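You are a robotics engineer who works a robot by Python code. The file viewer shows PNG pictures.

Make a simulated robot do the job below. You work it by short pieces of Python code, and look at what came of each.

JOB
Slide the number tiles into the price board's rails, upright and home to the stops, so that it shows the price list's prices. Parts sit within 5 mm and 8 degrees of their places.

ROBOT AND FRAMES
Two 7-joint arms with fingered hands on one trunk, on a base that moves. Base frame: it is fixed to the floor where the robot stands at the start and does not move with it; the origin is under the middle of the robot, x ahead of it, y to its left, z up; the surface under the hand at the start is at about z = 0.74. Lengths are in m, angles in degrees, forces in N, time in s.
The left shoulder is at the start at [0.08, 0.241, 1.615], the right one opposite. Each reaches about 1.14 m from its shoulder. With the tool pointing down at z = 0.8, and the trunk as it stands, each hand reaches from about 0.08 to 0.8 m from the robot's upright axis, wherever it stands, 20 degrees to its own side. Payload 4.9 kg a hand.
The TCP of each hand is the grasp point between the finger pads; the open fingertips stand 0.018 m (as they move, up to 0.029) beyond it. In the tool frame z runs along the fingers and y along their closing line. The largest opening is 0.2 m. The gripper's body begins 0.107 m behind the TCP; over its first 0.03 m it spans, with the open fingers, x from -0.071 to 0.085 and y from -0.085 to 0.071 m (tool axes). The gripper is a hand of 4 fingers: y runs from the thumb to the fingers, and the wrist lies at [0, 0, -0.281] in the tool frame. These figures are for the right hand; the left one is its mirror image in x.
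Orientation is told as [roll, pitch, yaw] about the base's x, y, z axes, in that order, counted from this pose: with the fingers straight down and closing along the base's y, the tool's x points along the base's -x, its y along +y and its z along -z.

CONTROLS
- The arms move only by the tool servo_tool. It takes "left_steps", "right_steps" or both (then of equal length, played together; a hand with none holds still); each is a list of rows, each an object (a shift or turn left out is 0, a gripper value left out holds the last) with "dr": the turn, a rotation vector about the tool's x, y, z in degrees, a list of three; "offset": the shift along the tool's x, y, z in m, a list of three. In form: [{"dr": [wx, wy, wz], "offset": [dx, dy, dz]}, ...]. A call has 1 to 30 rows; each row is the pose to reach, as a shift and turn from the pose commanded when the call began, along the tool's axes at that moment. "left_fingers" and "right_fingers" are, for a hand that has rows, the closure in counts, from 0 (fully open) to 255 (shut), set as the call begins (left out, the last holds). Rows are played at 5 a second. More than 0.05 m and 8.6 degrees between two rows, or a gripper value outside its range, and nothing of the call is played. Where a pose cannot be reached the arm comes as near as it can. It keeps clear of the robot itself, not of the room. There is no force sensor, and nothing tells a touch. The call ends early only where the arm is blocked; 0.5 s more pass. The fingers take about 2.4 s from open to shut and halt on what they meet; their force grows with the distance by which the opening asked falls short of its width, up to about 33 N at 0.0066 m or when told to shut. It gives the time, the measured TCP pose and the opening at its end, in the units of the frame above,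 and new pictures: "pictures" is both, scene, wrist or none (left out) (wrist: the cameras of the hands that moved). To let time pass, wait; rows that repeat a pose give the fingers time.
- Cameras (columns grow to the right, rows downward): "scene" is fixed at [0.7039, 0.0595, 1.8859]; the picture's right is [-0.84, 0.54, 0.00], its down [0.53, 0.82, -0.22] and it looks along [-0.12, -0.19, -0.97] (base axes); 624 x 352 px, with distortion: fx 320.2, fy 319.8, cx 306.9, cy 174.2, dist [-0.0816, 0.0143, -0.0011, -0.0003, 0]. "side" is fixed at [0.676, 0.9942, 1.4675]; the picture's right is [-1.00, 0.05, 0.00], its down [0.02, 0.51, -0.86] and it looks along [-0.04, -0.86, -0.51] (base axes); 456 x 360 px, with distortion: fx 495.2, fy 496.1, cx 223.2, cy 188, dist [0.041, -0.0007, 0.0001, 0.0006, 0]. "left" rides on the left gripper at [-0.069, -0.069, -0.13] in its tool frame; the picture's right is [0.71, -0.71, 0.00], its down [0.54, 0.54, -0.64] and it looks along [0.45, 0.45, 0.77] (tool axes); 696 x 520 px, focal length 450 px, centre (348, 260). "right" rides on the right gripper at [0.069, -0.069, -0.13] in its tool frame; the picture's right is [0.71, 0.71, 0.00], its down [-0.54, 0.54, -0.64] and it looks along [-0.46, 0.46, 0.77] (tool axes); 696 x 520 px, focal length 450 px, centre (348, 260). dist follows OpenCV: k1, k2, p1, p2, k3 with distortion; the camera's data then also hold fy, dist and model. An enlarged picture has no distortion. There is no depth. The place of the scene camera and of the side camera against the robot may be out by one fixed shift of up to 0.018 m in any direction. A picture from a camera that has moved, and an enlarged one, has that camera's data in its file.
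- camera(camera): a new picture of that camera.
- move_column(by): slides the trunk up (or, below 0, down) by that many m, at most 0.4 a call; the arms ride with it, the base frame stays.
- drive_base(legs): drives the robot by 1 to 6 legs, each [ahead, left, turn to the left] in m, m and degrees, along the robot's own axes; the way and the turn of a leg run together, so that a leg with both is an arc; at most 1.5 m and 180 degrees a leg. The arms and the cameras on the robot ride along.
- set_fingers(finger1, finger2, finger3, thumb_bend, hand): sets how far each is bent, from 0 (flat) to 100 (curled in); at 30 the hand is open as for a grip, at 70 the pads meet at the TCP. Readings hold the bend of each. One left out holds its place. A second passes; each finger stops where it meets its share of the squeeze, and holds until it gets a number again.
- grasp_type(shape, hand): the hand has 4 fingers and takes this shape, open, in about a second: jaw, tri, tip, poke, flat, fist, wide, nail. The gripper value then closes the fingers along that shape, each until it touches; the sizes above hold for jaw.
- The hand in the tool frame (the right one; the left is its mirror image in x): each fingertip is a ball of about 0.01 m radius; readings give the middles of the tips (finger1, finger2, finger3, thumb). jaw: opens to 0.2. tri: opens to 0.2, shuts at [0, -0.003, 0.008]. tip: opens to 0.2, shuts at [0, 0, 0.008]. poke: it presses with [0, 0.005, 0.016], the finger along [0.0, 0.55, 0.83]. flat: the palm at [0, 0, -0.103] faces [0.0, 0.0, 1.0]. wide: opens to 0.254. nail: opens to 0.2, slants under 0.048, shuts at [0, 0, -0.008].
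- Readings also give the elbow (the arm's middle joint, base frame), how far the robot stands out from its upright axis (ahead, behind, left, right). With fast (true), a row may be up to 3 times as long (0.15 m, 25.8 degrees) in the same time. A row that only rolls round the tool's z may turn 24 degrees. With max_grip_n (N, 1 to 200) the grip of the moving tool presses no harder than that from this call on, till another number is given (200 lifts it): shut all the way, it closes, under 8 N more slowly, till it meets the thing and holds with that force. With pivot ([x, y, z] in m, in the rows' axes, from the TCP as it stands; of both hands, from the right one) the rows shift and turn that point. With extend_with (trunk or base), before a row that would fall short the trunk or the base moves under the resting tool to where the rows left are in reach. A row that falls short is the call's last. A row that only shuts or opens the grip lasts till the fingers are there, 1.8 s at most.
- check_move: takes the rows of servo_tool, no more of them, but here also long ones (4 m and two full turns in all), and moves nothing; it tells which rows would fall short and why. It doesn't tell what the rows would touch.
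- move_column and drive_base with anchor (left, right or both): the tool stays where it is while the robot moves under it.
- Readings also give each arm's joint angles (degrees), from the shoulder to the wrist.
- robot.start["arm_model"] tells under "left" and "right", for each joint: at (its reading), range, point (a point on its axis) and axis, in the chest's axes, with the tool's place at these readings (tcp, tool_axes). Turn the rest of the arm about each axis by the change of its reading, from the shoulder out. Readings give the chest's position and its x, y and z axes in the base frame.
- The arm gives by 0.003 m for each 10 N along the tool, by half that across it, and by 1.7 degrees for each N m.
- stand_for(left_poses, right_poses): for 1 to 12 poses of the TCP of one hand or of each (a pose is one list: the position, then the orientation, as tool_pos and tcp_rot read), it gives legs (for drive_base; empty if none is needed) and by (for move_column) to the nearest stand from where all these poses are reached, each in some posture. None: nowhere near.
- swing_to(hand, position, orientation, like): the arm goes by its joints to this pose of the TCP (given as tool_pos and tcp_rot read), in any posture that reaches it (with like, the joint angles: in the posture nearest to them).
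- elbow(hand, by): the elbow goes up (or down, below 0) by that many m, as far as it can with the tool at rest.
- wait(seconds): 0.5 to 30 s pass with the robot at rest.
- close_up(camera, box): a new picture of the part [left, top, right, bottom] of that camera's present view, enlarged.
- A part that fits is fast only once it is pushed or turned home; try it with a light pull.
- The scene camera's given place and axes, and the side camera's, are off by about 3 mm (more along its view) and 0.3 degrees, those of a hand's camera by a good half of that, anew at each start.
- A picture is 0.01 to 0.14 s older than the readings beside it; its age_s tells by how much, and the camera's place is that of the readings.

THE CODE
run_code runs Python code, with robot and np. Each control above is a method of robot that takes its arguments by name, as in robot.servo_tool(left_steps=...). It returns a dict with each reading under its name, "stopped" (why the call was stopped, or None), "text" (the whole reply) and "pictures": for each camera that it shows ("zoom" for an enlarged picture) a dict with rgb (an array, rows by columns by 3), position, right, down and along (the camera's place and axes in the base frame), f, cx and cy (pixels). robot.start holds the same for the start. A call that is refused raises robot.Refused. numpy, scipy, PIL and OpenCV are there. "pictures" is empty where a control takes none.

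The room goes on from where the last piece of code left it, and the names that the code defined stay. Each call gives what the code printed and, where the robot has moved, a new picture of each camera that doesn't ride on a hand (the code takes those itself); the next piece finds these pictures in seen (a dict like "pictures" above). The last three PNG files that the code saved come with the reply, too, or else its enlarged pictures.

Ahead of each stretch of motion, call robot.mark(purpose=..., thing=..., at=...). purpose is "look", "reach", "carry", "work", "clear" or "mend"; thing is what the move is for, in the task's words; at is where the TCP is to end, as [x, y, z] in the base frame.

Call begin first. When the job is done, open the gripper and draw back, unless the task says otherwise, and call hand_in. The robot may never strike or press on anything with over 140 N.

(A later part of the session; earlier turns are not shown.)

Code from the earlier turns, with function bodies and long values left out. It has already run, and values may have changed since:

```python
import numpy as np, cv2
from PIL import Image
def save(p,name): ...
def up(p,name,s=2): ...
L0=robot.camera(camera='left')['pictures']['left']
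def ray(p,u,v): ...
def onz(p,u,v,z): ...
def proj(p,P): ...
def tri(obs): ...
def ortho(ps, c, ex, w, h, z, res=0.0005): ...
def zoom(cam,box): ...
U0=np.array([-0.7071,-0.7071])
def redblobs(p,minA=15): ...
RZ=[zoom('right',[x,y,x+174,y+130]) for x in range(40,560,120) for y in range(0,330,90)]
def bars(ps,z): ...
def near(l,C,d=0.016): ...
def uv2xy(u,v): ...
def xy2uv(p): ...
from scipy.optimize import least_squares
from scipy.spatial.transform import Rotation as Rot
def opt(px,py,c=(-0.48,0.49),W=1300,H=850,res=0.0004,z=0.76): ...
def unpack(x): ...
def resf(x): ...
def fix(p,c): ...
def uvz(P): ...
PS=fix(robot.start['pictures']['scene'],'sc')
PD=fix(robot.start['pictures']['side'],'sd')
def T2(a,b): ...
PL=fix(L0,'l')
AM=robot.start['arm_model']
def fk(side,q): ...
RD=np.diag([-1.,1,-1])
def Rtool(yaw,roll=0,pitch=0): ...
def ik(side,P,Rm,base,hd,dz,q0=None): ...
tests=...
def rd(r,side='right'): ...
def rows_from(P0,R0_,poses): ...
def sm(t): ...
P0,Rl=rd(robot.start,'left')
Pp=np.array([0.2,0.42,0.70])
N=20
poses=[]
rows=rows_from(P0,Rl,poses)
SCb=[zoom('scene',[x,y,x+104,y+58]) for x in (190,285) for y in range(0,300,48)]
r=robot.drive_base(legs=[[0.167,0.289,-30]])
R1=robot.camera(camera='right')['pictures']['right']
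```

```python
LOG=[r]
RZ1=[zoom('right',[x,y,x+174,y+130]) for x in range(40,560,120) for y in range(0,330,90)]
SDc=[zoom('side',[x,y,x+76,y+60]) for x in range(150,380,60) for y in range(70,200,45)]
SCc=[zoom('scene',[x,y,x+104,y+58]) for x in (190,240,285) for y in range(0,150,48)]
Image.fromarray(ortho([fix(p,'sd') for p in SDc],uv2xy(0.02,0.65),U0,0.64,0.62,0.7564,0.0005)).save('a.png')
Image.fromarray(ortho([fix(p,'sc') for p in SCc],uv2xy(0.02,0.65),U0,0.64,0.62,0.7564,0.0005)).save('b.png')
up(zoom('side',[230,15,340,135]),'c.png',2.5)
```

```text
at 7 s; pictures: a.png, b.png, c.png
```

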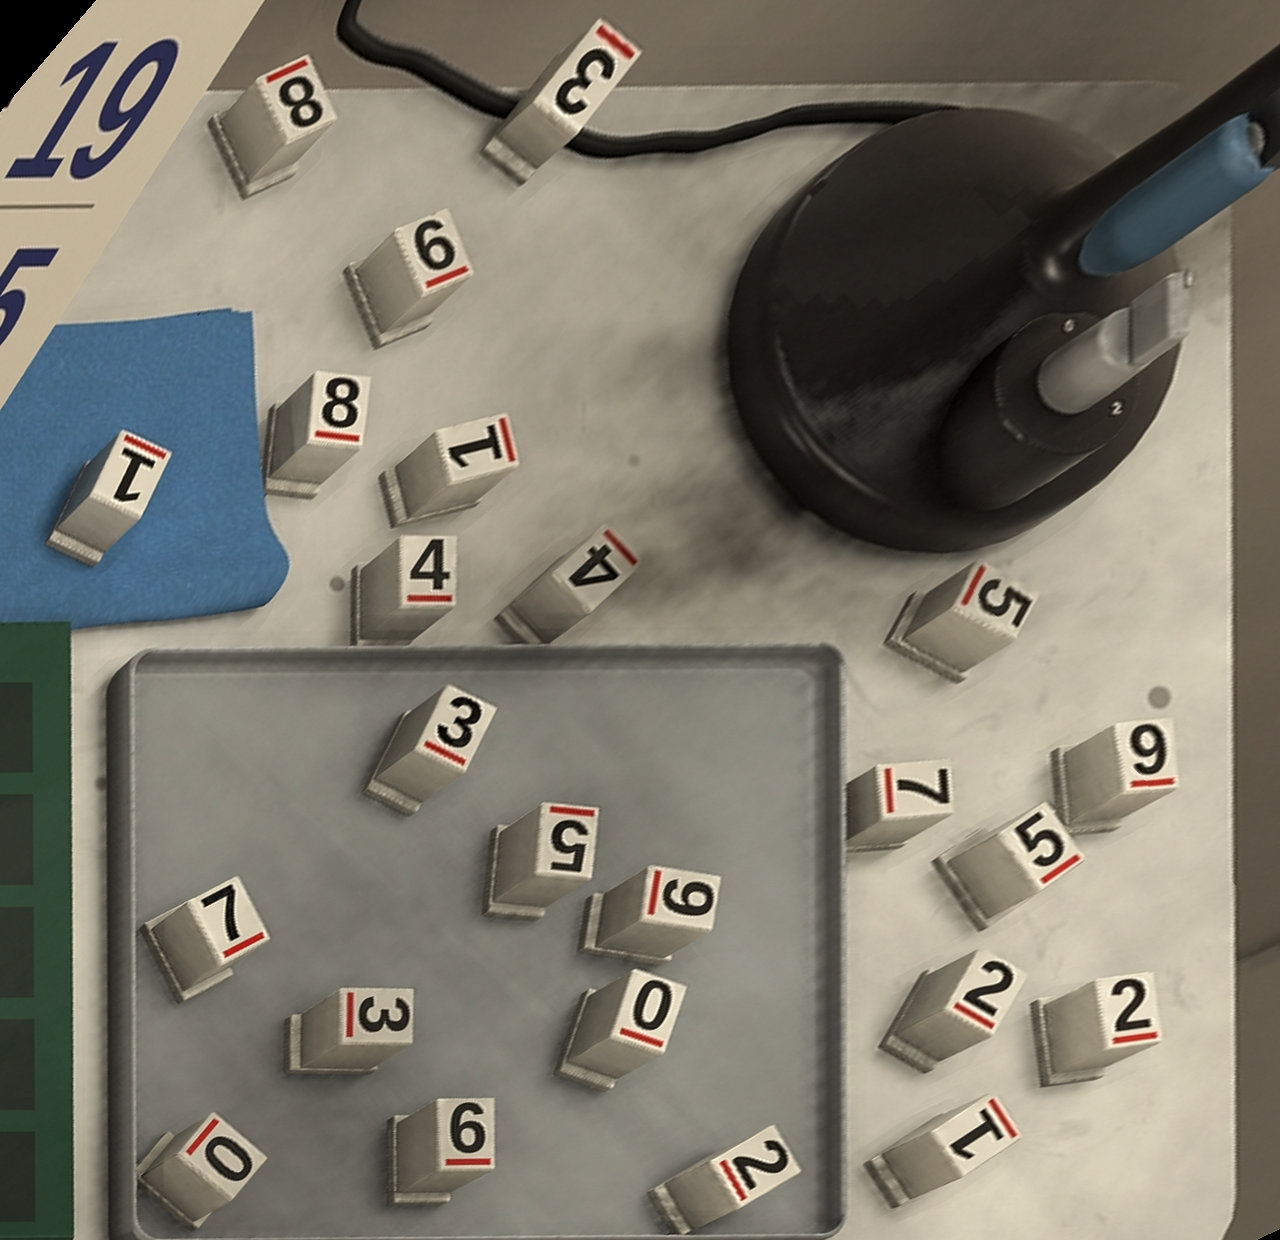

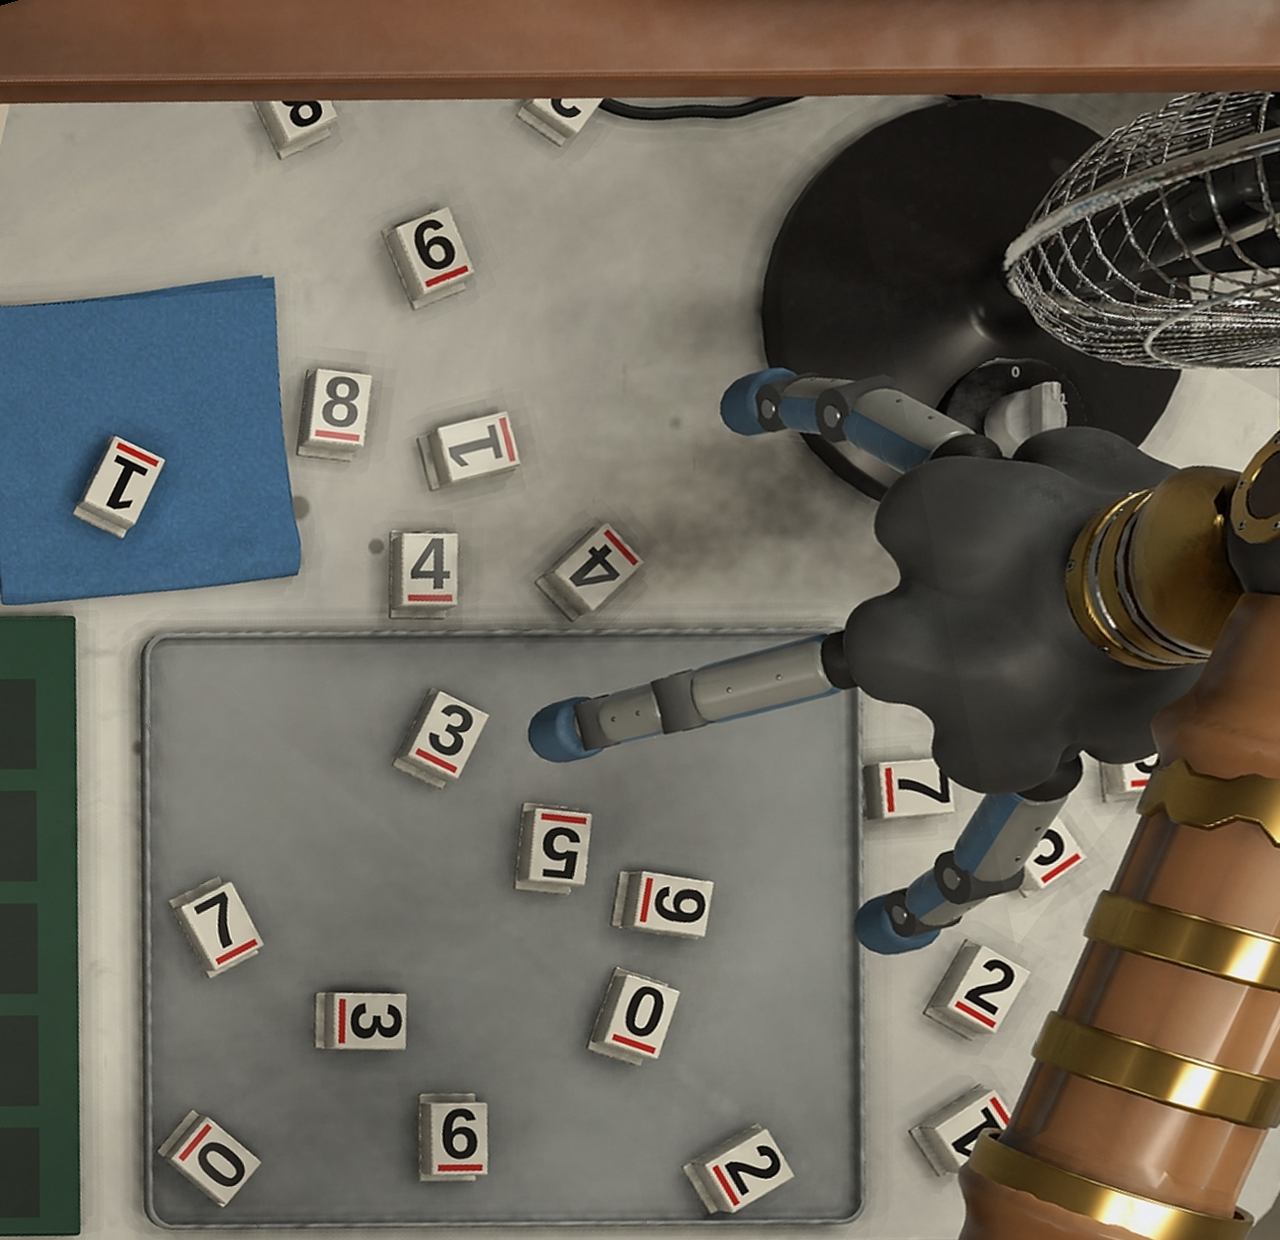

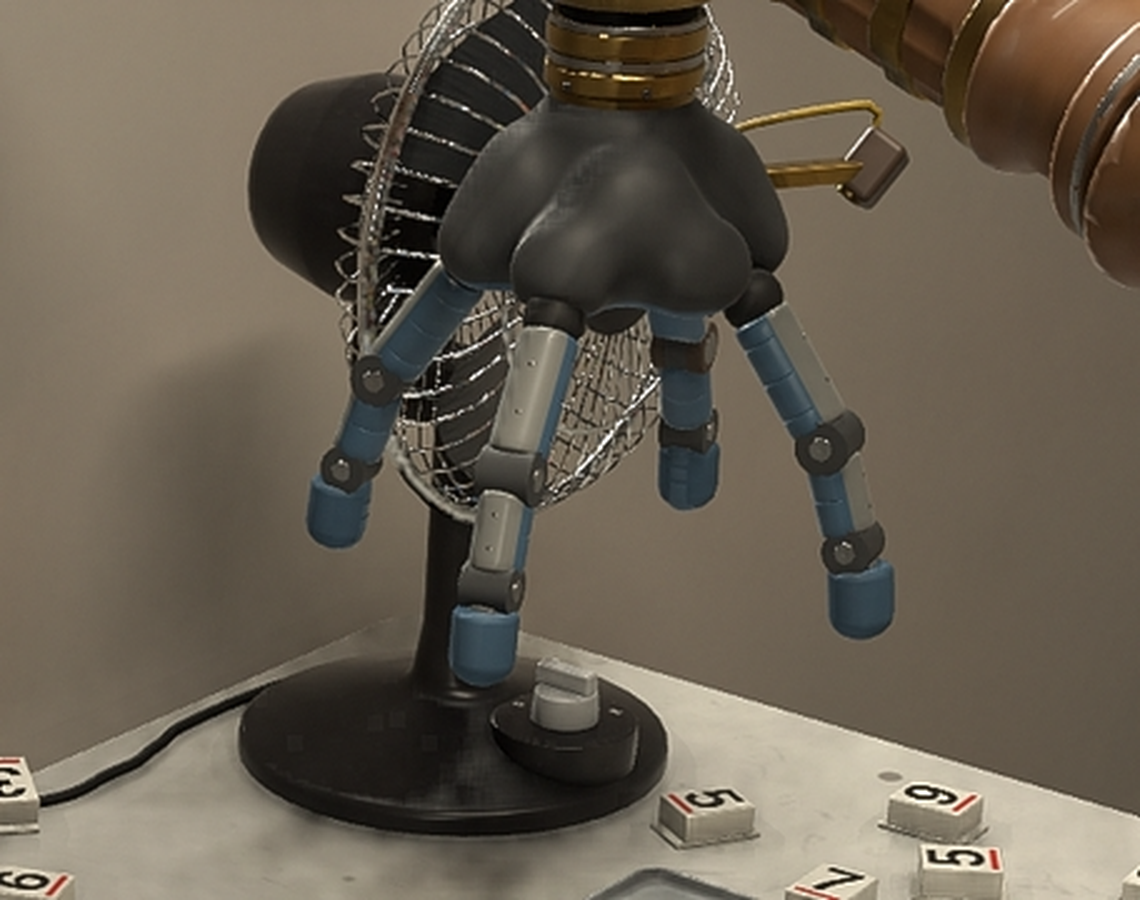

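```python
def brief(r): 
    print(r['stopped'],'t',r['time'],'uvz',uvz(np.array(r['right_tool_pos'])),'rot',r['right_tcp_rot'],'w',r['right_gripper_width'],'bend',r['right_bend'],'\n tips',r['right_fingertips'],'q',r['right_joint angles'],'chest',r['chest position'])
robot.mark(purpose='reach',thing='number tile 3',at=[0.424,-0.425,0.816])
r=robot.move_column(by=-0.13); brief(r); LOG.append(r)
r=robot.grasp_type(shape='poke',hand='right'); brief(r); LOG.append(r)
up(zoom('side',[235,50,335,165]),'a.png',2.5)
up(robot.camera(camera='right')['pictures']['right'],'b.png',1.5)
```

```text
None t 9.3 uvz [0.0032 0.6013 0.8161] rot [0.1, 0.2, -30.4] w 0.1996 bend [30.0, 30.0, 30.0, 30.0] 
 tips [[0.1093, -0.0004, 0.0079], [-0.0003, 0.1085, 0.0075], [-0.109, 0.0002, 0.0079], [0.0001, -0.1089, 0.0084]] q [27.9, 2.1, 0.8, 101.5, 0.0, -103.7, -118.8] chest [0.2377, 0.2245, 1.4872]
None t 10.9 uvz [0.0033 0.601  0.8162] rot [0.1, 0.1, -30.5] w 0.0 bend [75.0, 75.0, 76.0, 85.0] 
 tips [[0.0335, 0.0003, -0.0363], [0.0001, 0.0315, -0.0336], [-0.0308, -0.0004, -0.0361], [0.0003, 0.0048, 0.0055]] q [27.9, 2.1, 0.9, 101.5, 0.0, -103.7, -118.8] chest [0.2378, 0.2244, 1.4872]
at 11 s; pictures: scene, side, a.png, b.png
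```

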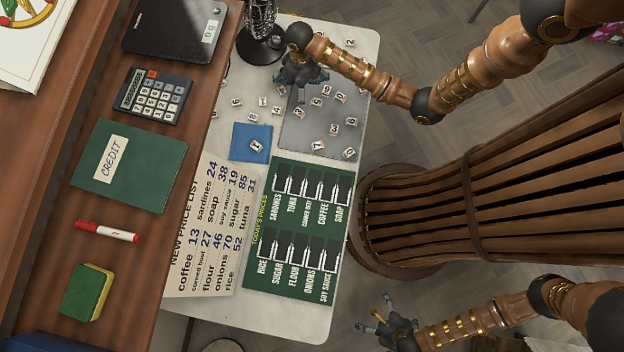

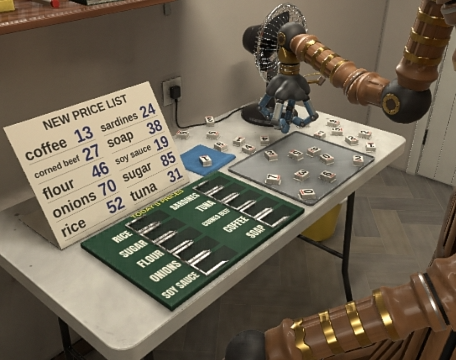

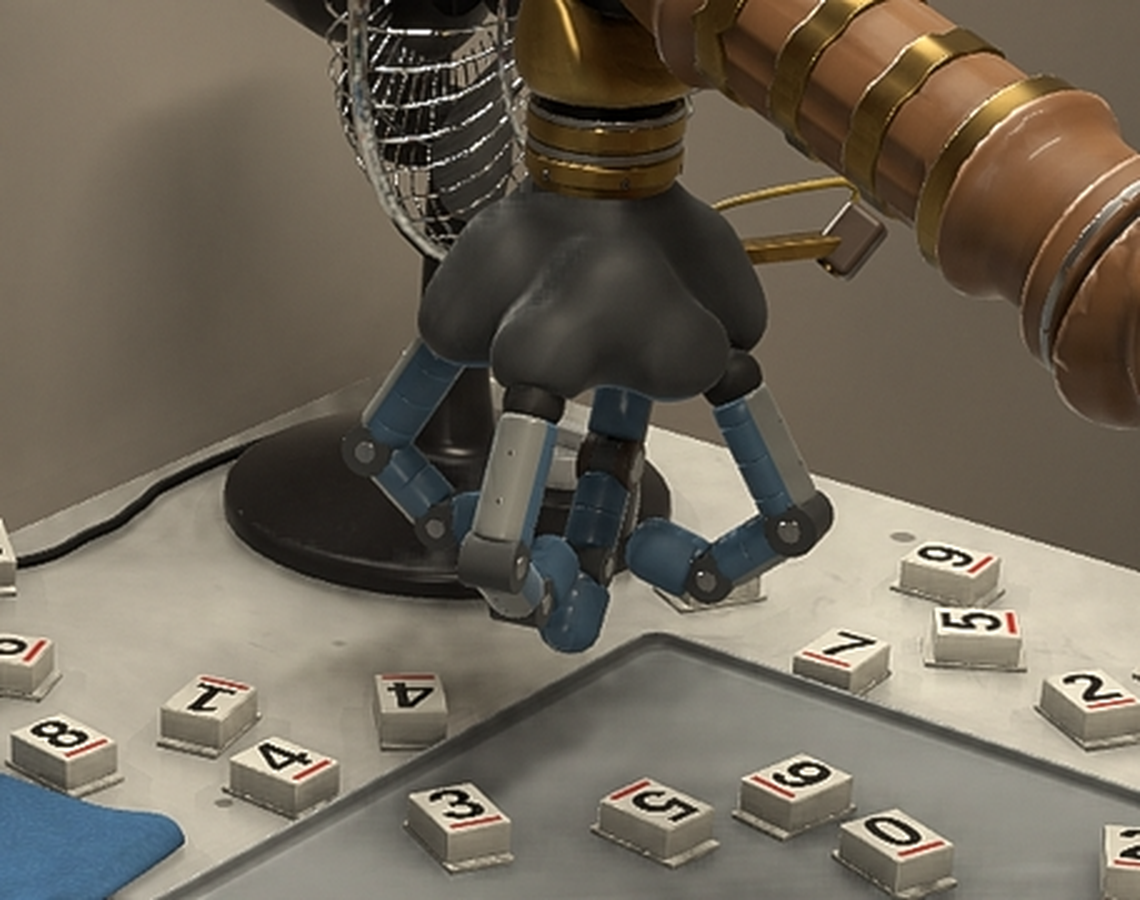

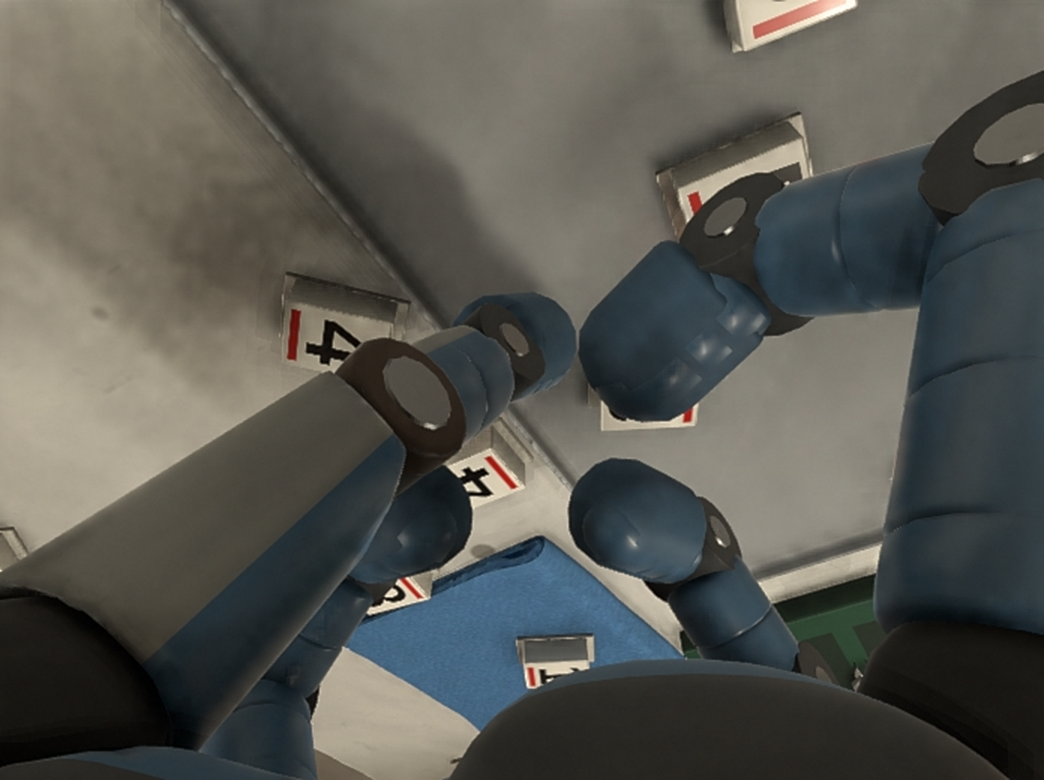

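```python
r=robot.set_fingers(finger2=62,thumb_bend=62,hand='right'); brief(r); LOG.append(r)
up(zoom('side',[255,85,315,145]),'a.png',2.5)
R2=robot.camera(camera='right')['pictures']['right']; up(R2,'b.png',1.5)
```

```text
None t 12.9 uvz [0.0025 0.5996 0.8165] rot [0.0, 0.1, -30.5] w 0.0478 bend [75.0, 77.0, 75.0, 63.0] 
 tips [[0.0338, 0.0003, -0.0384], [0.0002, 0.0105, -0.0167], [-0.0347, 0.0002, -0.0377], [0.0003, -0.0272, 0.0067]] q [28.0, 2.0, 0.9, 101.7, 0.0, -103.7, -118.9] chest [0.2378, 0.2245, 1.4871]
at 13 s; pictures: scene, side, a.png, b.png
```

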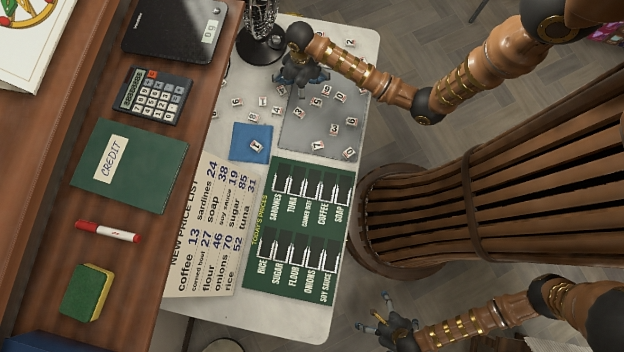

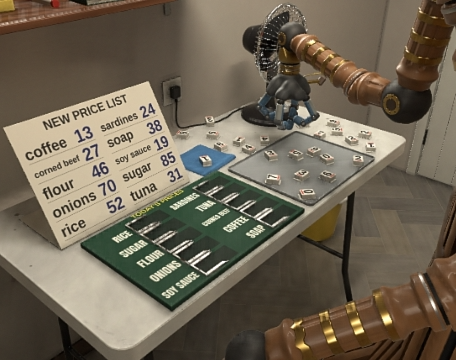

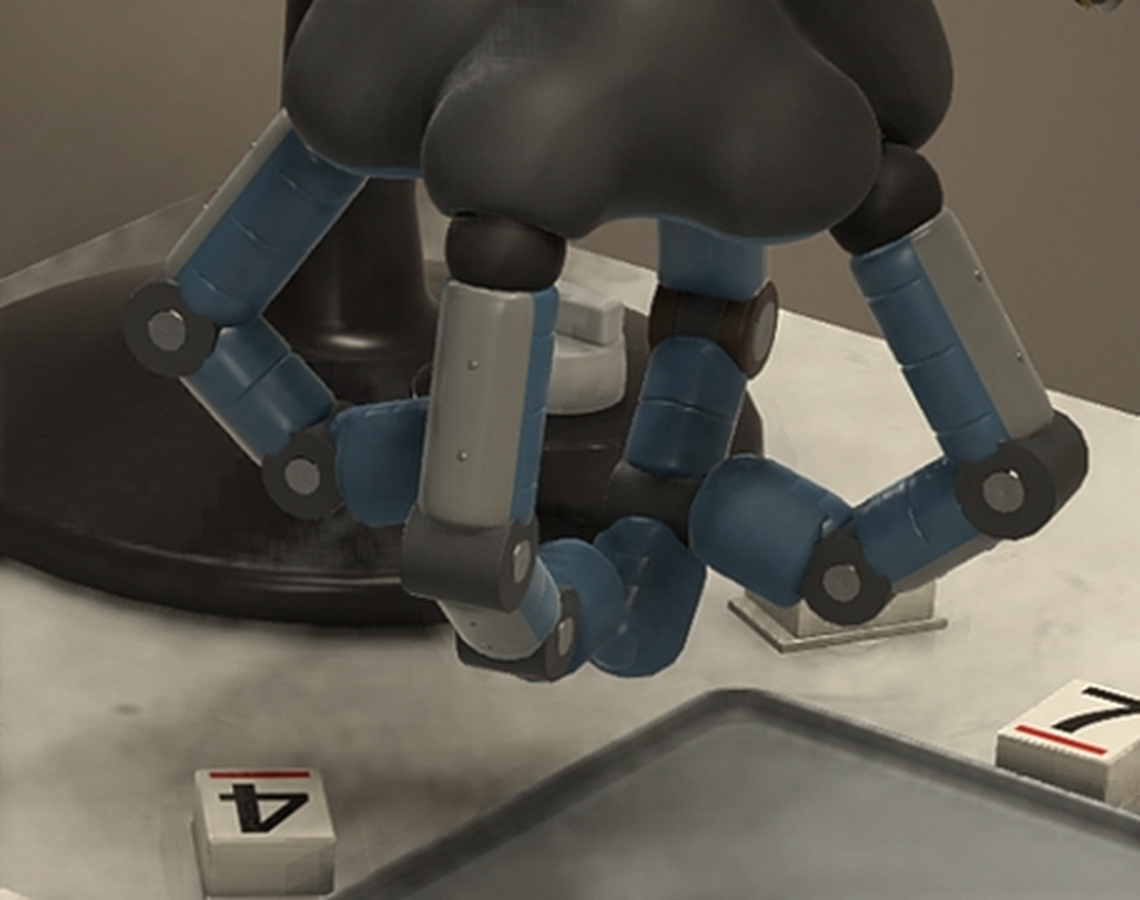

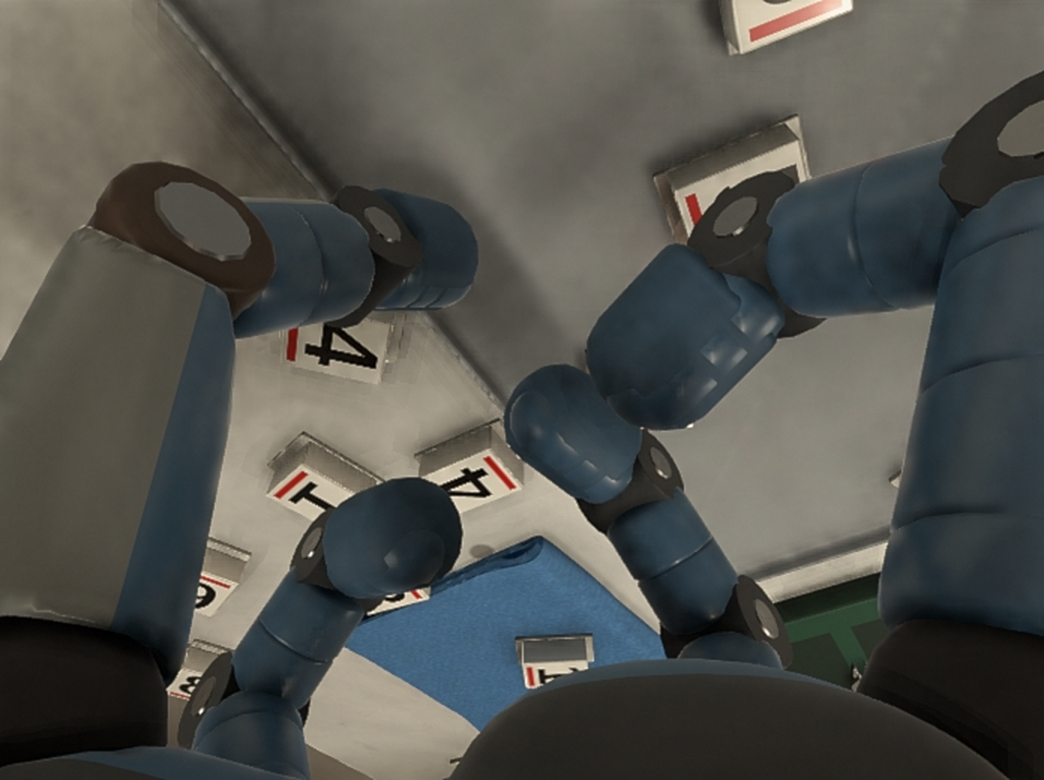

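```python
r=robot.camera(camera='right'); print(r['text']); up(r['pictures']['right'],'b.png',1.5)
```

```text
taken
at 13 s; pictures: b.png
```

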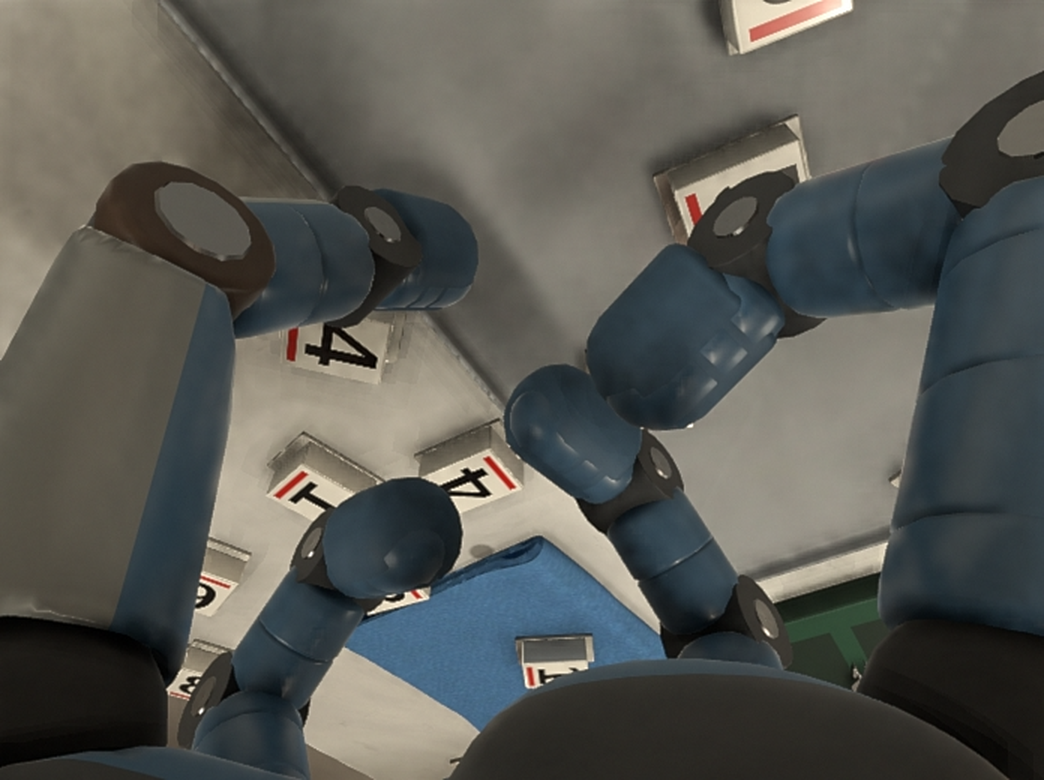

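```python
r=robot.set_fingers(finger2=62,hand='right'); brief(r); LOG.append(r); print(r['text'][:300])
R2=robot.camera(camera='right')['pictures']['right']; up(R2,'b.png',1.5)
```

```text
None t 14.2 uvz [0.0024 0.5998 0.8164] rot [0.1, 0.1, -30.5] w 0.0484 bend [75.0, 66.0, 75.0, 62.0] 
 tips [[0.0338, 0.0003, -0.0384], [-0.0008, 0.023, 0.0033], [-0.0347, 0.0002, -0.0377], [-0.0003, -0.0279, 0.0072]] q [28.0, 2.0, 0.9, 101.7, 0.0, -103.8, -118.9] chest [0.2378, 0.2244, 1.4871]
time: 14.2
left_tool_pos: [0.6185, 0.4853, 0.5689]
left_tcp_rot: [0.2, 0.1, -30.5]
left_gripper_width: 0.2001
left_shape: jaw
left_bend: [30.0, 30.0, 30.0, 30.0]
left_fingertips: [[-0.1095, 0.0002, 0.0082], [0.0, 0.1088, 0.0082], [0.1096, 0.0, 0.0085], [-0.0002, -0.11, 0.0086]]
left_joint angles: [-
at 14 s; pictures: scene, side, b.png
```

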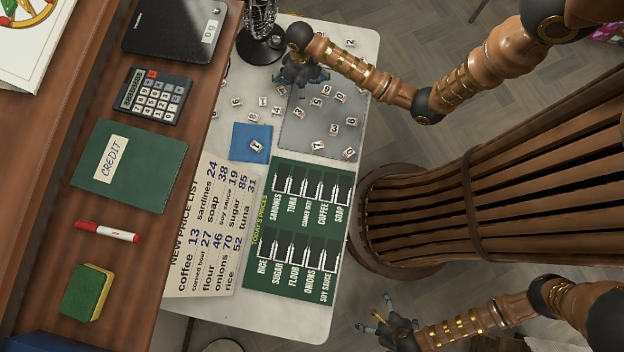

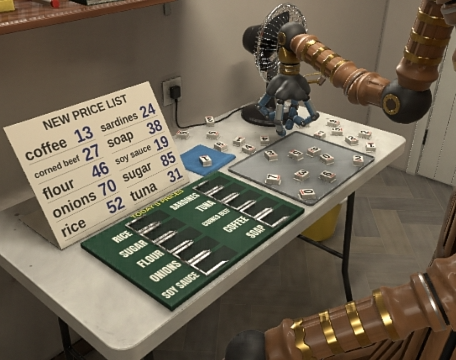

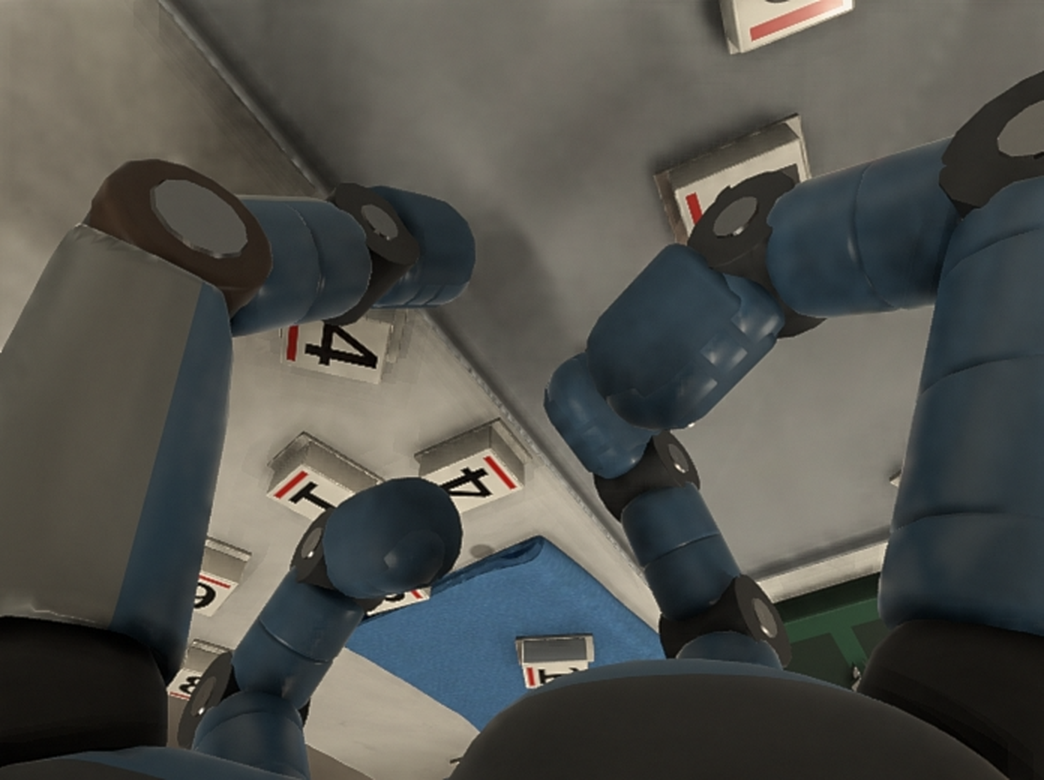

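```python
def O(ps,u,v,z,w=0.07,h=0.07,res=0.0002): return ortho(ps,uv2xy(u,v),U0,w,h,z,res)
def redness(im):
    im=im.astype(float); r,g,b=im[...,0],im[...,1],im[...,2]
    return (r-(g+b)/2)/(r+g+b+30)
def findbar(ps,u,v,z,th,res=0.0002,w=0.07):
    im=O(ps,u,v,z,w,w,res); R_=cv2.GaussianBlur(redness(im),(0,0),1.0)
    H,W=R_.shape; up_=np.array([-np.sin(np.radians(th)),np.cos(np.radians(th))])
    uu,vv=np.meshgrid((np.arange(W)-W/2)*res,-(np.arange(H)-H/2)*res)
    a=uu*up_[0]+vv*up_[1]+0.0143; b=uu*up_[1]-vv*up_[0]
    roi=(abs(a)<0.009)&(abs(b)<0.018)
    hi=np.percentile(R_[roi],96); lo=np.percentile(R_[roi],50); m=(R_>(hi+lo)/2)&roi
    n,lab,st,c=cv2.connectedComponentsWithStats(m.astype(np.uint8))
    if n<2: return None
    k=1+np.argmax(st[1:,4]); pts=np.c_[uu[lab==k],vv[lab==k]]; C=pts.mean(0); ev,V=np.linalg.eigh(np.cov(pts.T))
    nn=V[:,0]*np.sign(V[:,0]@up_); t=np.degrees(np.arctan2(-nn[0],nn[1])); t=th+((t-th+180)%360-180)
    return dict(c=np.array([u,v])+C+0.0143*nn,bar=np.array([u,v])+C,th=t,L=np.sqrt(12*ev[1]),W=np.sqrt(12*ev[0]),hi=hi)
ZT,ZY=0.7563,0.7598
G={'3a':(458,725,-25,ZY),'5a':(567,843,177,ZY),'9a':(680,902,-93,ZY),'0a':(648,1012,-17,ZY),'7a':(228,920,25,ZY),'3b':(375,1017,-90,ZY),'6a':(467,1135,0,ZY),'0b':(222,1162,-135,ZY),'2a':(757,1168,-60,ZY),
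 '1a':(130,475,158,0.7601),'8a':(340,407,-3,ZT),'1b':(480,445,103,ZT),'4a':(430,570,0,ZT),'4b':(600,567,140,ZT),'6b':(437,250,22,ZT),'8b':(300,97,205,ZT),'5c':(997,600,-120,ZT),'7b':(917,787,-88,ZT),'5b':(1047,845,35,ZT),'9b':(1148,755,3,ZT),'2b':(990,990,-28,ZT),'2c':(1130,1010,5,ZT),'1c':(982,1133,125,ZT)}
TILE={}
fSC=[fix(p,'sc') for p in SCb]; fSD=[fix(p,'sd') for p in SDc]; fR0=[fix(p,'r') for p in RZ]; fR1=[fix(p,'r') for p in RZ1]
for n,(px,py,th,z) in G.items():
    u=0.02+(px-640)*0.0005; v=0.65-(py-620)*0.0005; s=n; got={}
    for nm,ps in (('sc',fSC),('sd',fSD),('r0',fR0),('r1',fR1)):
        f=findbar(ps,u,v,z,th)
        if f and 0.0205<f['L']<0.0235 and f['W']<0.0042: got[nm]=f; s+=f" | {nm} {f['c'][0]*1000:.1f} {f['c'][1]*1000:.1f} {f['th']:.1f}"
    print(s)
    f=got.get('sc') or got.get('sd'); TILE[n]=dict(u=f['c'][0],v=f['c'][1],th=f['th'],z=z)
```

```text
3a | sc -77.2 592.4 -26.4 | sd -77.0 592.8 -26.2 | r0 -78.4 592.6 -26.3 | r1 -79.8 592.8 -25.7
5a | sc -21.2 536.5 174.9 | sd -21.2 536.6 174.4 | r0 -22.2 535.9 174.1 | r1 -23.8 536.2 174.2
9a | sc 35.3 508.1 -99.3 | sd 35.2 508.0 -99.7
0a | sc 19.6 451.9 -18.8 | sd 19.1 451.8 -18.6
7a | sc -190.0 497.1 27.5 | sd -190.0 497.1 27.5 | r0 -190.4 497.0 27.4 | r1 -192.0 496.8 27.6
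3b | sc -116.2 449.5 -90.9 | sd -116.1 449.2 -91.1 | r1 -118.3 448.9 -90.9
6a | sc -71.7 390.9 0.4 | sd -71.7 390.7 0.6
0b | sc -192.8 379.9 -130.4 | sd -192.9 379.6 -130.5
2a | sc 73.2 375.0 -59.8 | sd 72.7 374.5 -59.9
1a | sc -238.8 719.4 154.4 | sd -238.9 718.8 154.9 | r0 -238.9 719.2 154.2 | r1 -240.4 718.5 154.5
8a | sc -129.9 756.7 -6.9 | sd -129.7 756.5 -6.8 | r0 -129.9 756.5 -7.1 | r1 -131.6 756.0 -6.9
1b | sc -60.3 736.6 104.1 | sd -60.4 737.0 103.9 | r0 -60.8 736.9 104.1 | r1 -62.6 736.6 104.1
4a | sc -85.2 675.8 -0.6 | sd -85.2 675.5 -0.1 | r0 -85.2 675.6 -0.8 | r1 -86.8 675.3 -0.6
4b | sc -0.2 676.6 133.2 | sd -0.0 676.6 133.0 | r0 -0.7 676.7 133.1 | r1 -2.5 676.6 133.2
6b | sc -82.0 835.4 21.4 | sd -82.2 835.2 22.4 | r0 -82.5 835.3 22.2 | r1 -84.4 834.7 22.4
8b | sd -150.8 911.8 204.9 | r0 -151.6 911.5 204.5
5c
Traceback (most recent call last):
  File "code19", line 29, in <module>
    f=got.get('sc') or got.get('sd'); TILE[n]=dict(u=f['c'][0],v=f['c'][1],th=f['th'],z=z)
                                                     ~^^^^^
TypeError: 'NoneType' object is not subscriptable
at 14 s; pictures: none, as the robot has not moved
```

```python
for n,(px,py,th,z) in list(G.items())[16:]:
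    u=0.02+(px-640)*0.0005; v=0.65-(py-620)*0.0005; s=n; got={}
    for nm,ps in (('sc',fSC),('sd',fSD)):
        f=findbar(ps,u,v,z,th)
        if f: 
            s+=f" | {nm} {f['c'][0]*1000:.1f} {f['c'][1]*1000:.1f} {f['th']:.1f} L{f['L']*1000:.1f} W{f['W']*1000:.1f}"
            if 0.020<f['L']<0.024 and f['W']<0.0048: got[nm]=f
    print(s)
    f=got.get('sc') or got.get('sd')
    if f: TILE[n]=dict(u=f['c'][0],v=f['c'][1],th=f['th'],z=z)
# rails, from the scene camera at the rails' top
ZB=0.7545; ZR=0.7605
im=O(fSC,-0.48,0.49,ZR,0.40,0.32,0.0002); Image.fromarray(im).resize((1000,800)).save('a.png')
g=im.astype(float).min(2)
def edges(prof,thr):
    s=prof>thr; idx=np.where(s[1:]!=s[:-1])[0]
    return np.array([i+(thr-prof[i])/(prof[i+1]-prof[i]) for i in idx])
for uc in (-0.61,-0.575,-0.378,-0.343):
    j=int((uc+0.48)/0.0002+1000); prof=g[:,j-15:j+15].mean(1); e=0.49-(edges(prof,115)-800)*0.0002
    e=e[(e>0.34)&(e<0.628)]; print(uc,(e*1000).round(1))
for vc in (0.598,0.485,0.372):
    i=int(800-(vc-0.49)/0.0002); prof=g[i-40:i+40].min(0); e=-0.48+(edges(prof,115)-1000)*0.0002; print(vc,(e*1000).round(1))
```

```text
5c | sc 198.0 657.9 -118.5 L14.6 W2.8 | sd 199.3 661.0 -117.1 L20.2 W2.7
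7b | sc 158.9 566.3 -86.1 L21.4 W2.6 | sd 158.7 566.0 -86.3 L21.4 W2.6
5b | sc 222.4 537.8 34.6 L21.3 W2.6 | sd 221.9 537.6 34.5 L20.9 W2.7
9b | sc 275.4 583.5 5.2 L21.3 W2.6 | sd 275.2 583.2 4.0 L20.2 W2.6
2b | sc 194.7 465.4 -30.1 L21.5 W2.7 | sd 194.1 464.9 -29.7 L21.2 W2.5
2c | sc 266.1 455.9 7.8 L21.3 W2.5 | sd 265.6 455.6 7.9 L20.7 W2.6
1c | sc 190.0 394.0 123.3 L21.4 W2.7 | sd 189.3 393.3 123.2 L21.5 W2.6
-0.61 [621.2 614.4 576.8 569.9 565.  558.1 520.6 513.7 508.9 502.  464.6 457.7
 452.8 445.8 408.5 401.5 396.6 389.7 352.3 345.3]
-0.575 [621.6 614.7 577.2 570.2 565.4 558.4 521.  514.1 509.3 502.3 465.  457.9
 453.1 446.1 408.8 401.8 397.  389.9 352.7 345.6]
-0.378 [623.7 616.7 579.3 572.3 567.5 560.3 522.9 515.9 511.1 504.1 466.8 459.7
 455.  447.8 410.5 403.5 398.7 391.7 354.4 347.3 341.7]
-0.343 [624.  617.  579.6 572.6 567.6 560.6 523.3 516.2 511.4 504.4 467.1 460.
 455.3 448.2 410.9 403.8 399.  392.  354.7 347.7 342. ]
0.598 [-672.3 -667.6 -665.2 -662.4 -658.9 -654.3 -650.4 -647.7 -638.8 -633.9
 -622.7 -619.5 -475.7 -472.6 -470.5 -467.6 -464.  -459.5 -457.4 -454.6
 -451.3 -446.9 -444.7 -440.9 -438.3 -434.  -432.1 -427.8 -425.3 -421.
 -418.6 -414.1 -390.  -386.7]
0.485 [-678.6 -673.9 -666.4 -662.6 -660.1 -656.3 -653.4 -648.8 -646.3 -641.6
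 -639.7 -634.9 -632.5 -629.9 -622.  -618.6 -459.4 -458.2 -457.4 -456.6
 -454.6 -453.4 -453.2 -451.8 -449.8 -448.7 -448.2 -446.7 -441.8 -438.6
 -437.1 -436.2 -427.7 -424.6 -422.8 -421.6 -418.4 -415.2 -410.4 -407.2
 -402.5 -399.3 -389.1 -385.8]
0.372 [-667.7 -665.  -662.9 -660.5 -657.4 -653.8 -651.7 -647.9 -645.3 -642.4
 -634.9 -630.9 -621.1 -617.6 -434.6 -430.3 -427.9 -423.4 -419.9 -416.5
 -413.5 -410.4 -407.  -402.3 -388.3 -384.7]
at 14 s; pictures: a.png
```

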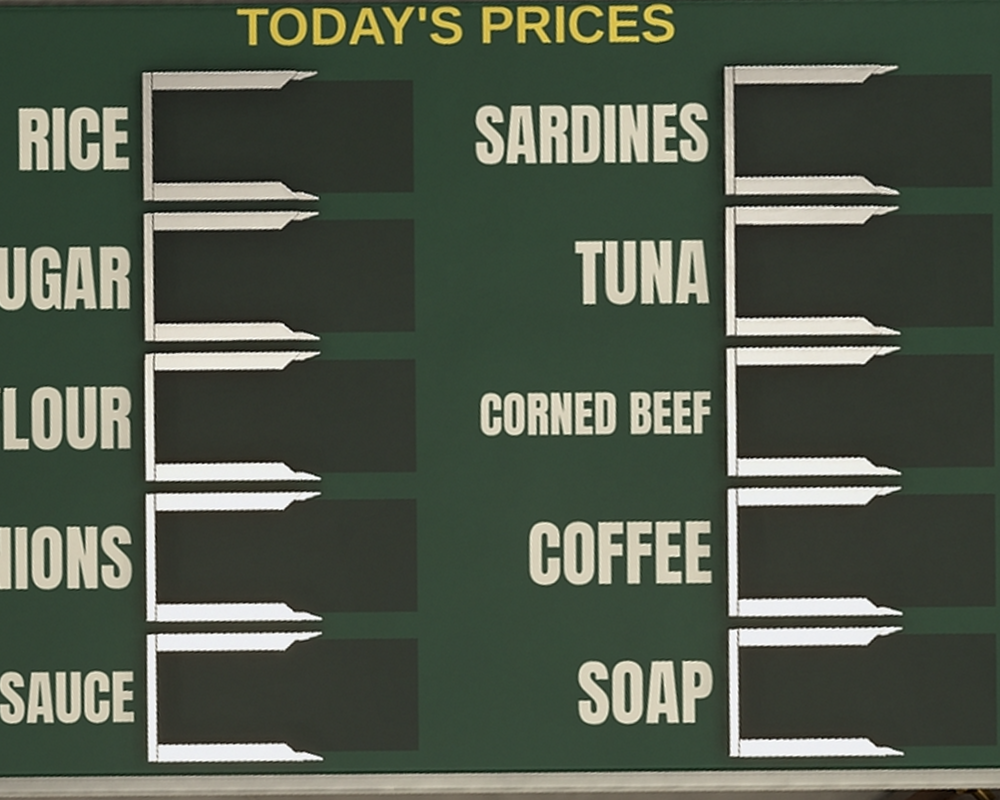

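```python
BTH=0.53
eu=np.array([np.cos(np.radians(BTH)),np.sin(np.radians(BTH))]); ev_=np.array([-eu[1],eu[0]])
NAMES=[['RICE','SUGAR','FLOUR','ONIONS','SOY SAUCE'],['SARDINES','TUNA','CORNED BEEF','COFFEE','SOAP']]
SLOT={}
for c,(u0,v0) in enumerate([(-0.6195,0.5955),(-0.3867,0.5979)]):
    for i,n in enumerate(NAMES[c]): SLOT[n]=np.array([u0,v0])-ev_*0.05622*i
def W(u,v,z): return np.r_[uv2xy(u,v),z]
def Ws(n,s,z,dv=0): p=SLOT[n]+eu*s+ev_*dv; return W(p[0],p[1],z)
CMD=dict(P=W(0.0025,0.5998,0.8164),yaw=-30.47,tilt=np.radians([0.07,0.12,0]))
def RM(yaw,tilt): return Rot.from_rotvec(tilt).as_matrix()@Rtool(yaw)
def resample(path,caps,acc=0.4):
    # path: dense (P,yaw,tilt); caps: metres a row allowed at each point
    n=len(path); d=np.zeros(n); vmax=np.ones(n)
    for i in range(1,n):
        dp=np.linalg.norm(path[i][0]-path[i-1][0]); da=np.hypot(path[i][1]-path[i-1][1],np.degrees(np.linalg.norm(path[i][2]-path[i-1][2])))
        d[i]=max(dp/0.046,da/8.1,1e-9); vmax[i]=min(1,caps[i]*d[i]/max(dp,1e-12))
    v=vmax.copy(); v[0]=v[-1]=0
    for i in range(1,n): v[i]=min(v[i],np.sqrt(v[i-1]**2+2*acc*d[i]))
    for i in range(n-2,-1,-1): v[i]=min(v[i],np.sqrt(v[i+1]**2+2*acc*d[i+1]))
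    t=np.r_[0,np.cumsum(d[1:]/np.maximum((v[1:]+v[:-1])/2,1e-6))]; N=int(np.ceil(t[-1]-1e-6)); out=[]
    A=np.array([np.r_[p[0],p[1],p[2]] for p in path])
    for k in range(1,N+1):
        a=np.array([np.interp(t[-1]*k/N,t,A[:,j]) for j in range(7)]); out.append((a[:3],a[3],a[4:]))
    return out
def seg_line(a,b,cap,n=30):
    return [((a[0]+(b[0]-a[0])*s,a[1]+(b[1]-a[1])*s,a[2]+(b[2]-a[2])*s),cap) for s in np.linspace(0,1,n+1)[1:]]
def seg_bez(a,b,c0,c1,cap=0.046,n=120,r0=0.,r1=1.):
    out=[]
    for t in np.linspace(0,1,n+1)[1:]:
        P=(1-t)**3*a[0]+3*t*(1-t)**2*(a[0]+c0)+3*t*t*(1-t)*(b[0]+c1)+t**3*b[0]; s=sm((t-r0)/(r1-r0))
        out.append(((P,a[1]+(b[1]-a[1])*s,a[2]+(b[2]-a[2])*s),cap))
    return out
def cur(): return (CMD['P'].copy(),CMD['yaw'],CMD['tilt'].copy())
Z3=np.zeros(3)
def UP(h): return np.array([0,0,h])
def pose(P,yaw,tilt=None): return (np.array(P,float),float(yaw),Z3.copy() if tilt is None else np.array(tilt,float))
def mkrows(segs):
    pts=resample([cur()]+[s[0] for s in segs],[segs[0][1]]+[s[1] for s in segs])
    return pts
def play(pts,check=False,**kw):
    r=None
    for k in range(0,len(pts),30):
        ch=pts[k:k+30]; rows=rows_from(CMD['P'],RM(CMD['yaw'],CMD['tilt']),[(p,RM(y,t)) for p,y,t in ch])
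        if check: return robot.check_move(right_steps=rows)['text']
        r=robot.servo_tool(right_steps=rows,**kw); CMD.update(P=ch[-1][0].copy(),yaw=ch[-1][1],tilt=ch[-1][2].copy())
        LOG.append(r); r['cmd']=cur()
        if r['stopped']: raise RuntimeError('stopped: '+str(r['stopped']))
    return r
def err(r):
    P,Rm=rd(r); e=P-CMD['P']; a=np.degrees(Rot.from_matrix(Rm@RM(CMD['yaw'],CMD['tilt']).T).as_rotvec())
    return f"t{r['time']} err uvz mm {(np.r_[xy2uv(e),e[2]]*1000).round(1)} rot {a.round(2)} q {r['right_joint angles']} chest z {r['chest position'][2]}"
def tips(r): return f"f2 {r['right_fingertips'][1]} th {r['right_fingertips'][3]} bend {r['right_bend']} w {r['right_gripper_width']}"
T=TILE['3a']; tgt=pose(W(T['u'],T['v'],T['z']+0.0027+0.03),-45+T['th'])
pts=mkrows(seg_bez(cur(),tgt,UP(0),UP(0.02))); print(len(pts))
robot.mark(purpose='reach',thing='number tile 3 for SOAP',at=list(W(T['u'],T['v'],T['z']+0.0027)))
r=play(pts); print(err(r),tips(r))
r=robot.set_fingers(finger2=62,thumb_bend=62,hand='right'); print(err(r),tips(r))
R3=robot.camera(camera='right')['pictures']['right']; up(R3,'b.png',1.5)
```

```text
8
t16.3 err uvz mm [ 0.6 -0.1  0.5] rot [-0.09 -0.03  0.1 ] q [22.4, -1.1, -3.3, 101.8, -0.1, -100.4, -68.3] chest z 1.4872 f2 [0.0002, 0.0288, 0.0081] th [-0.0003, -0.0279, 0.0072] bend [75.0, 62.0, 75.0, 62.0] w 0.0484
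t17.3 err uvz mm [ 0.5 -0.4  0.5] rot [-0.09 -0.03  0.2 ] q [22.4, -1.1, -3.3, 101.8, -0.1, -100.4, -68.4] chest z 1.4871 f2 [0.0002, 0.0288, 0.0081] th [-0.0003, -0.0279, 0.0072] bend [75.0, 62.0, 75.0, 62.0] w 0.0484
at 17 s; pictures: scene, side, b.png
```

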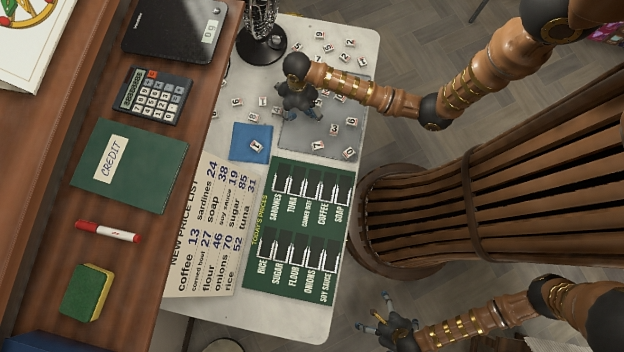

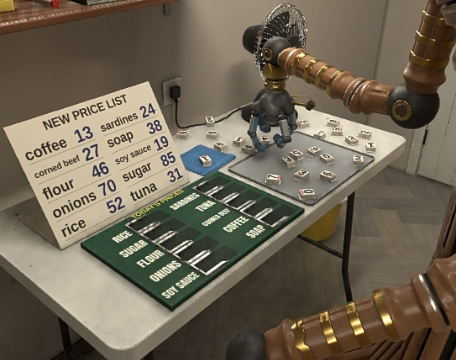

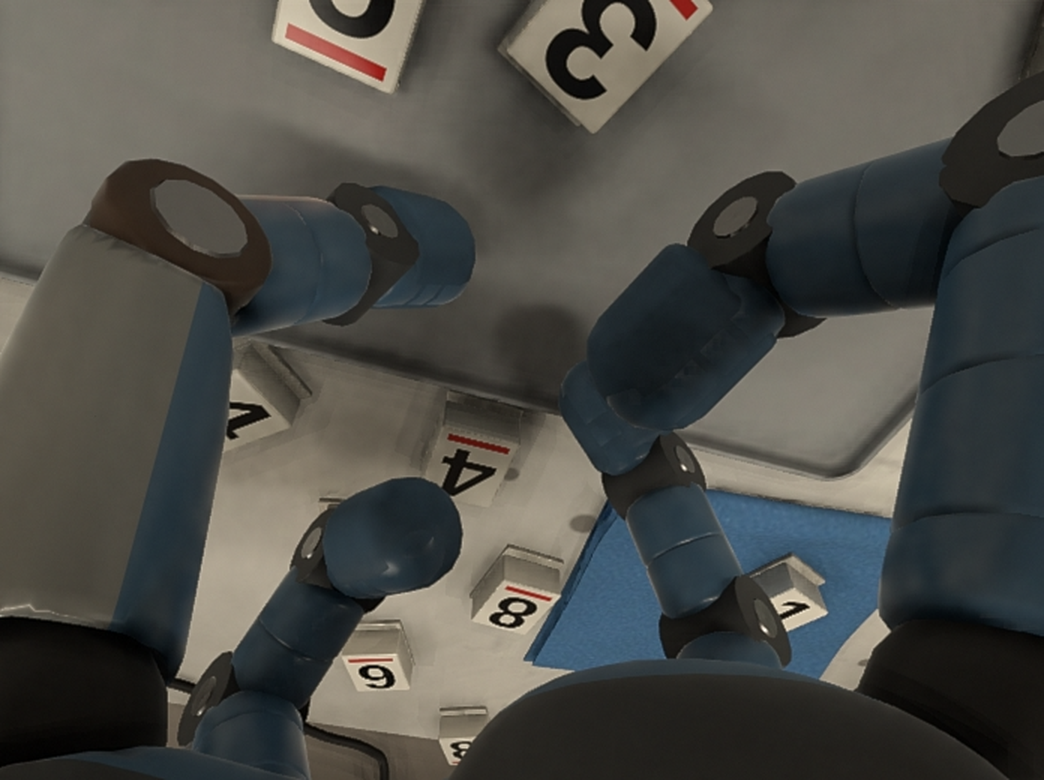

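```python
print(T, uvz(CMD['P']), CMD['yaw'], r['right_tool_pos'], r['right_tcp_rot'])
print({k:v for k,v in R3.items() if k!='rgb'})
for n in ('3a','5a','4a','8a'):
    t=TILE[n]; print(n,t,proj(R3,W(t['u'],t['v'],t['z']))*1.5)
```

```text
{'u': np.float64(-0.07717682193746087), 'v': np.float64(0.592418346377566), 'th': np.float64(-26.40451682570452), 'z': 0.7598} [-0.0772  0.5924  0.7925] -71.40451682570452 [0.4729, -0.3644, 0.793] [0.0, -0.1, -71.2]
{'position': array([ 0.3865, -0.3202,  0.9195]), 'right': array([ 0.4408,  0.8976, -0.0027]), 'down': array([ 0.6862, -0.3351,  0.6457]), 'along': array([ 0.5786, -0.2865, -0.7636]), 'f': 449.7, 'cx': 348.0, 'cy': 260.0, 'age_s': 0.02}
3a {'u': np.float64(-0.07717682193746087), 'v': np.float64(0.592418346377566), 'th': np.float64(-26.40451682570452), 'z': 0.7598} [518.92886715 285.49613963]
5a {'u': np.float64(-0.021217472604822336), 'v': np.float64(0.5365070559447856), 'th': np.float64(174.87566661331658), 'z': 0.7598} [348.74230332 -11.94384739]
4a {'u': np.float64(-0.08521293128859211), 'v': np.float64(0.675827910356248), 'th': np.float64(-0.5735956037306664), 'z': 0.7563} [465.37630284 477.93900551]
8a {'u': np.float64(-0.12989356664961185), 'v': np.float64(0.7567181963024016), 'th': np.float64(-6.8948346561141705), 'z': 0.7563} [512.94905126 617.49447158]
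at 17 s; pictures: none, as the robot has not moved
```

```python
def zoomat(cam,P,half):
    base={'scene':PS,'side':PD}.get(cam)
    if base is None: base=fix(robot.camera(camera=cam)['pictures'][cam],'r')
    c=proj(base,P); H,Wd=base['rgb'].shape[:2]; hx=half; hy=half*H/Wd
    x=np.clip(c[0],hx,Wd-hx); y=np.clip(c[1],hy,H-hy)
    return fix(zoom(cam,[x-hx,y-hy,x+hx,y+hy]),{'scene':'sc','side':'sd','right':'r'}[cam])
print([np.round(p[0][2],4) for p in pts])
sd=[fix(zoom('side',[x,y,x+76,y+60]),'sd') for x in range(150,380,60) for y in range(70,200,45)]
sc=[fix(zoom('scene',[x,y,x+104,y+58]),'sc') for x in (190,240,285) for y in range(0,150,48)]
Image.fromarray(ortho(sd,uv2xy(0.02,0.65),U0,0.64,0.62,0.7598,0.0006)).save('a.png')
Image.fromarray(ortho(sc,uv2xy(0.02,0.65),U0,0.64,0.62,0.7598,0.0006)).save('b.png')
```

```text
[np.float64(0.8162), np.float64(0.8156), np.float64(0.8141), np.float64(0.8119), np.float64(0.8087), np.float64(0.804), np.float64(0.7982), np.float64(0.7925)]
at 17 s; pictures: a.png, b.png
```

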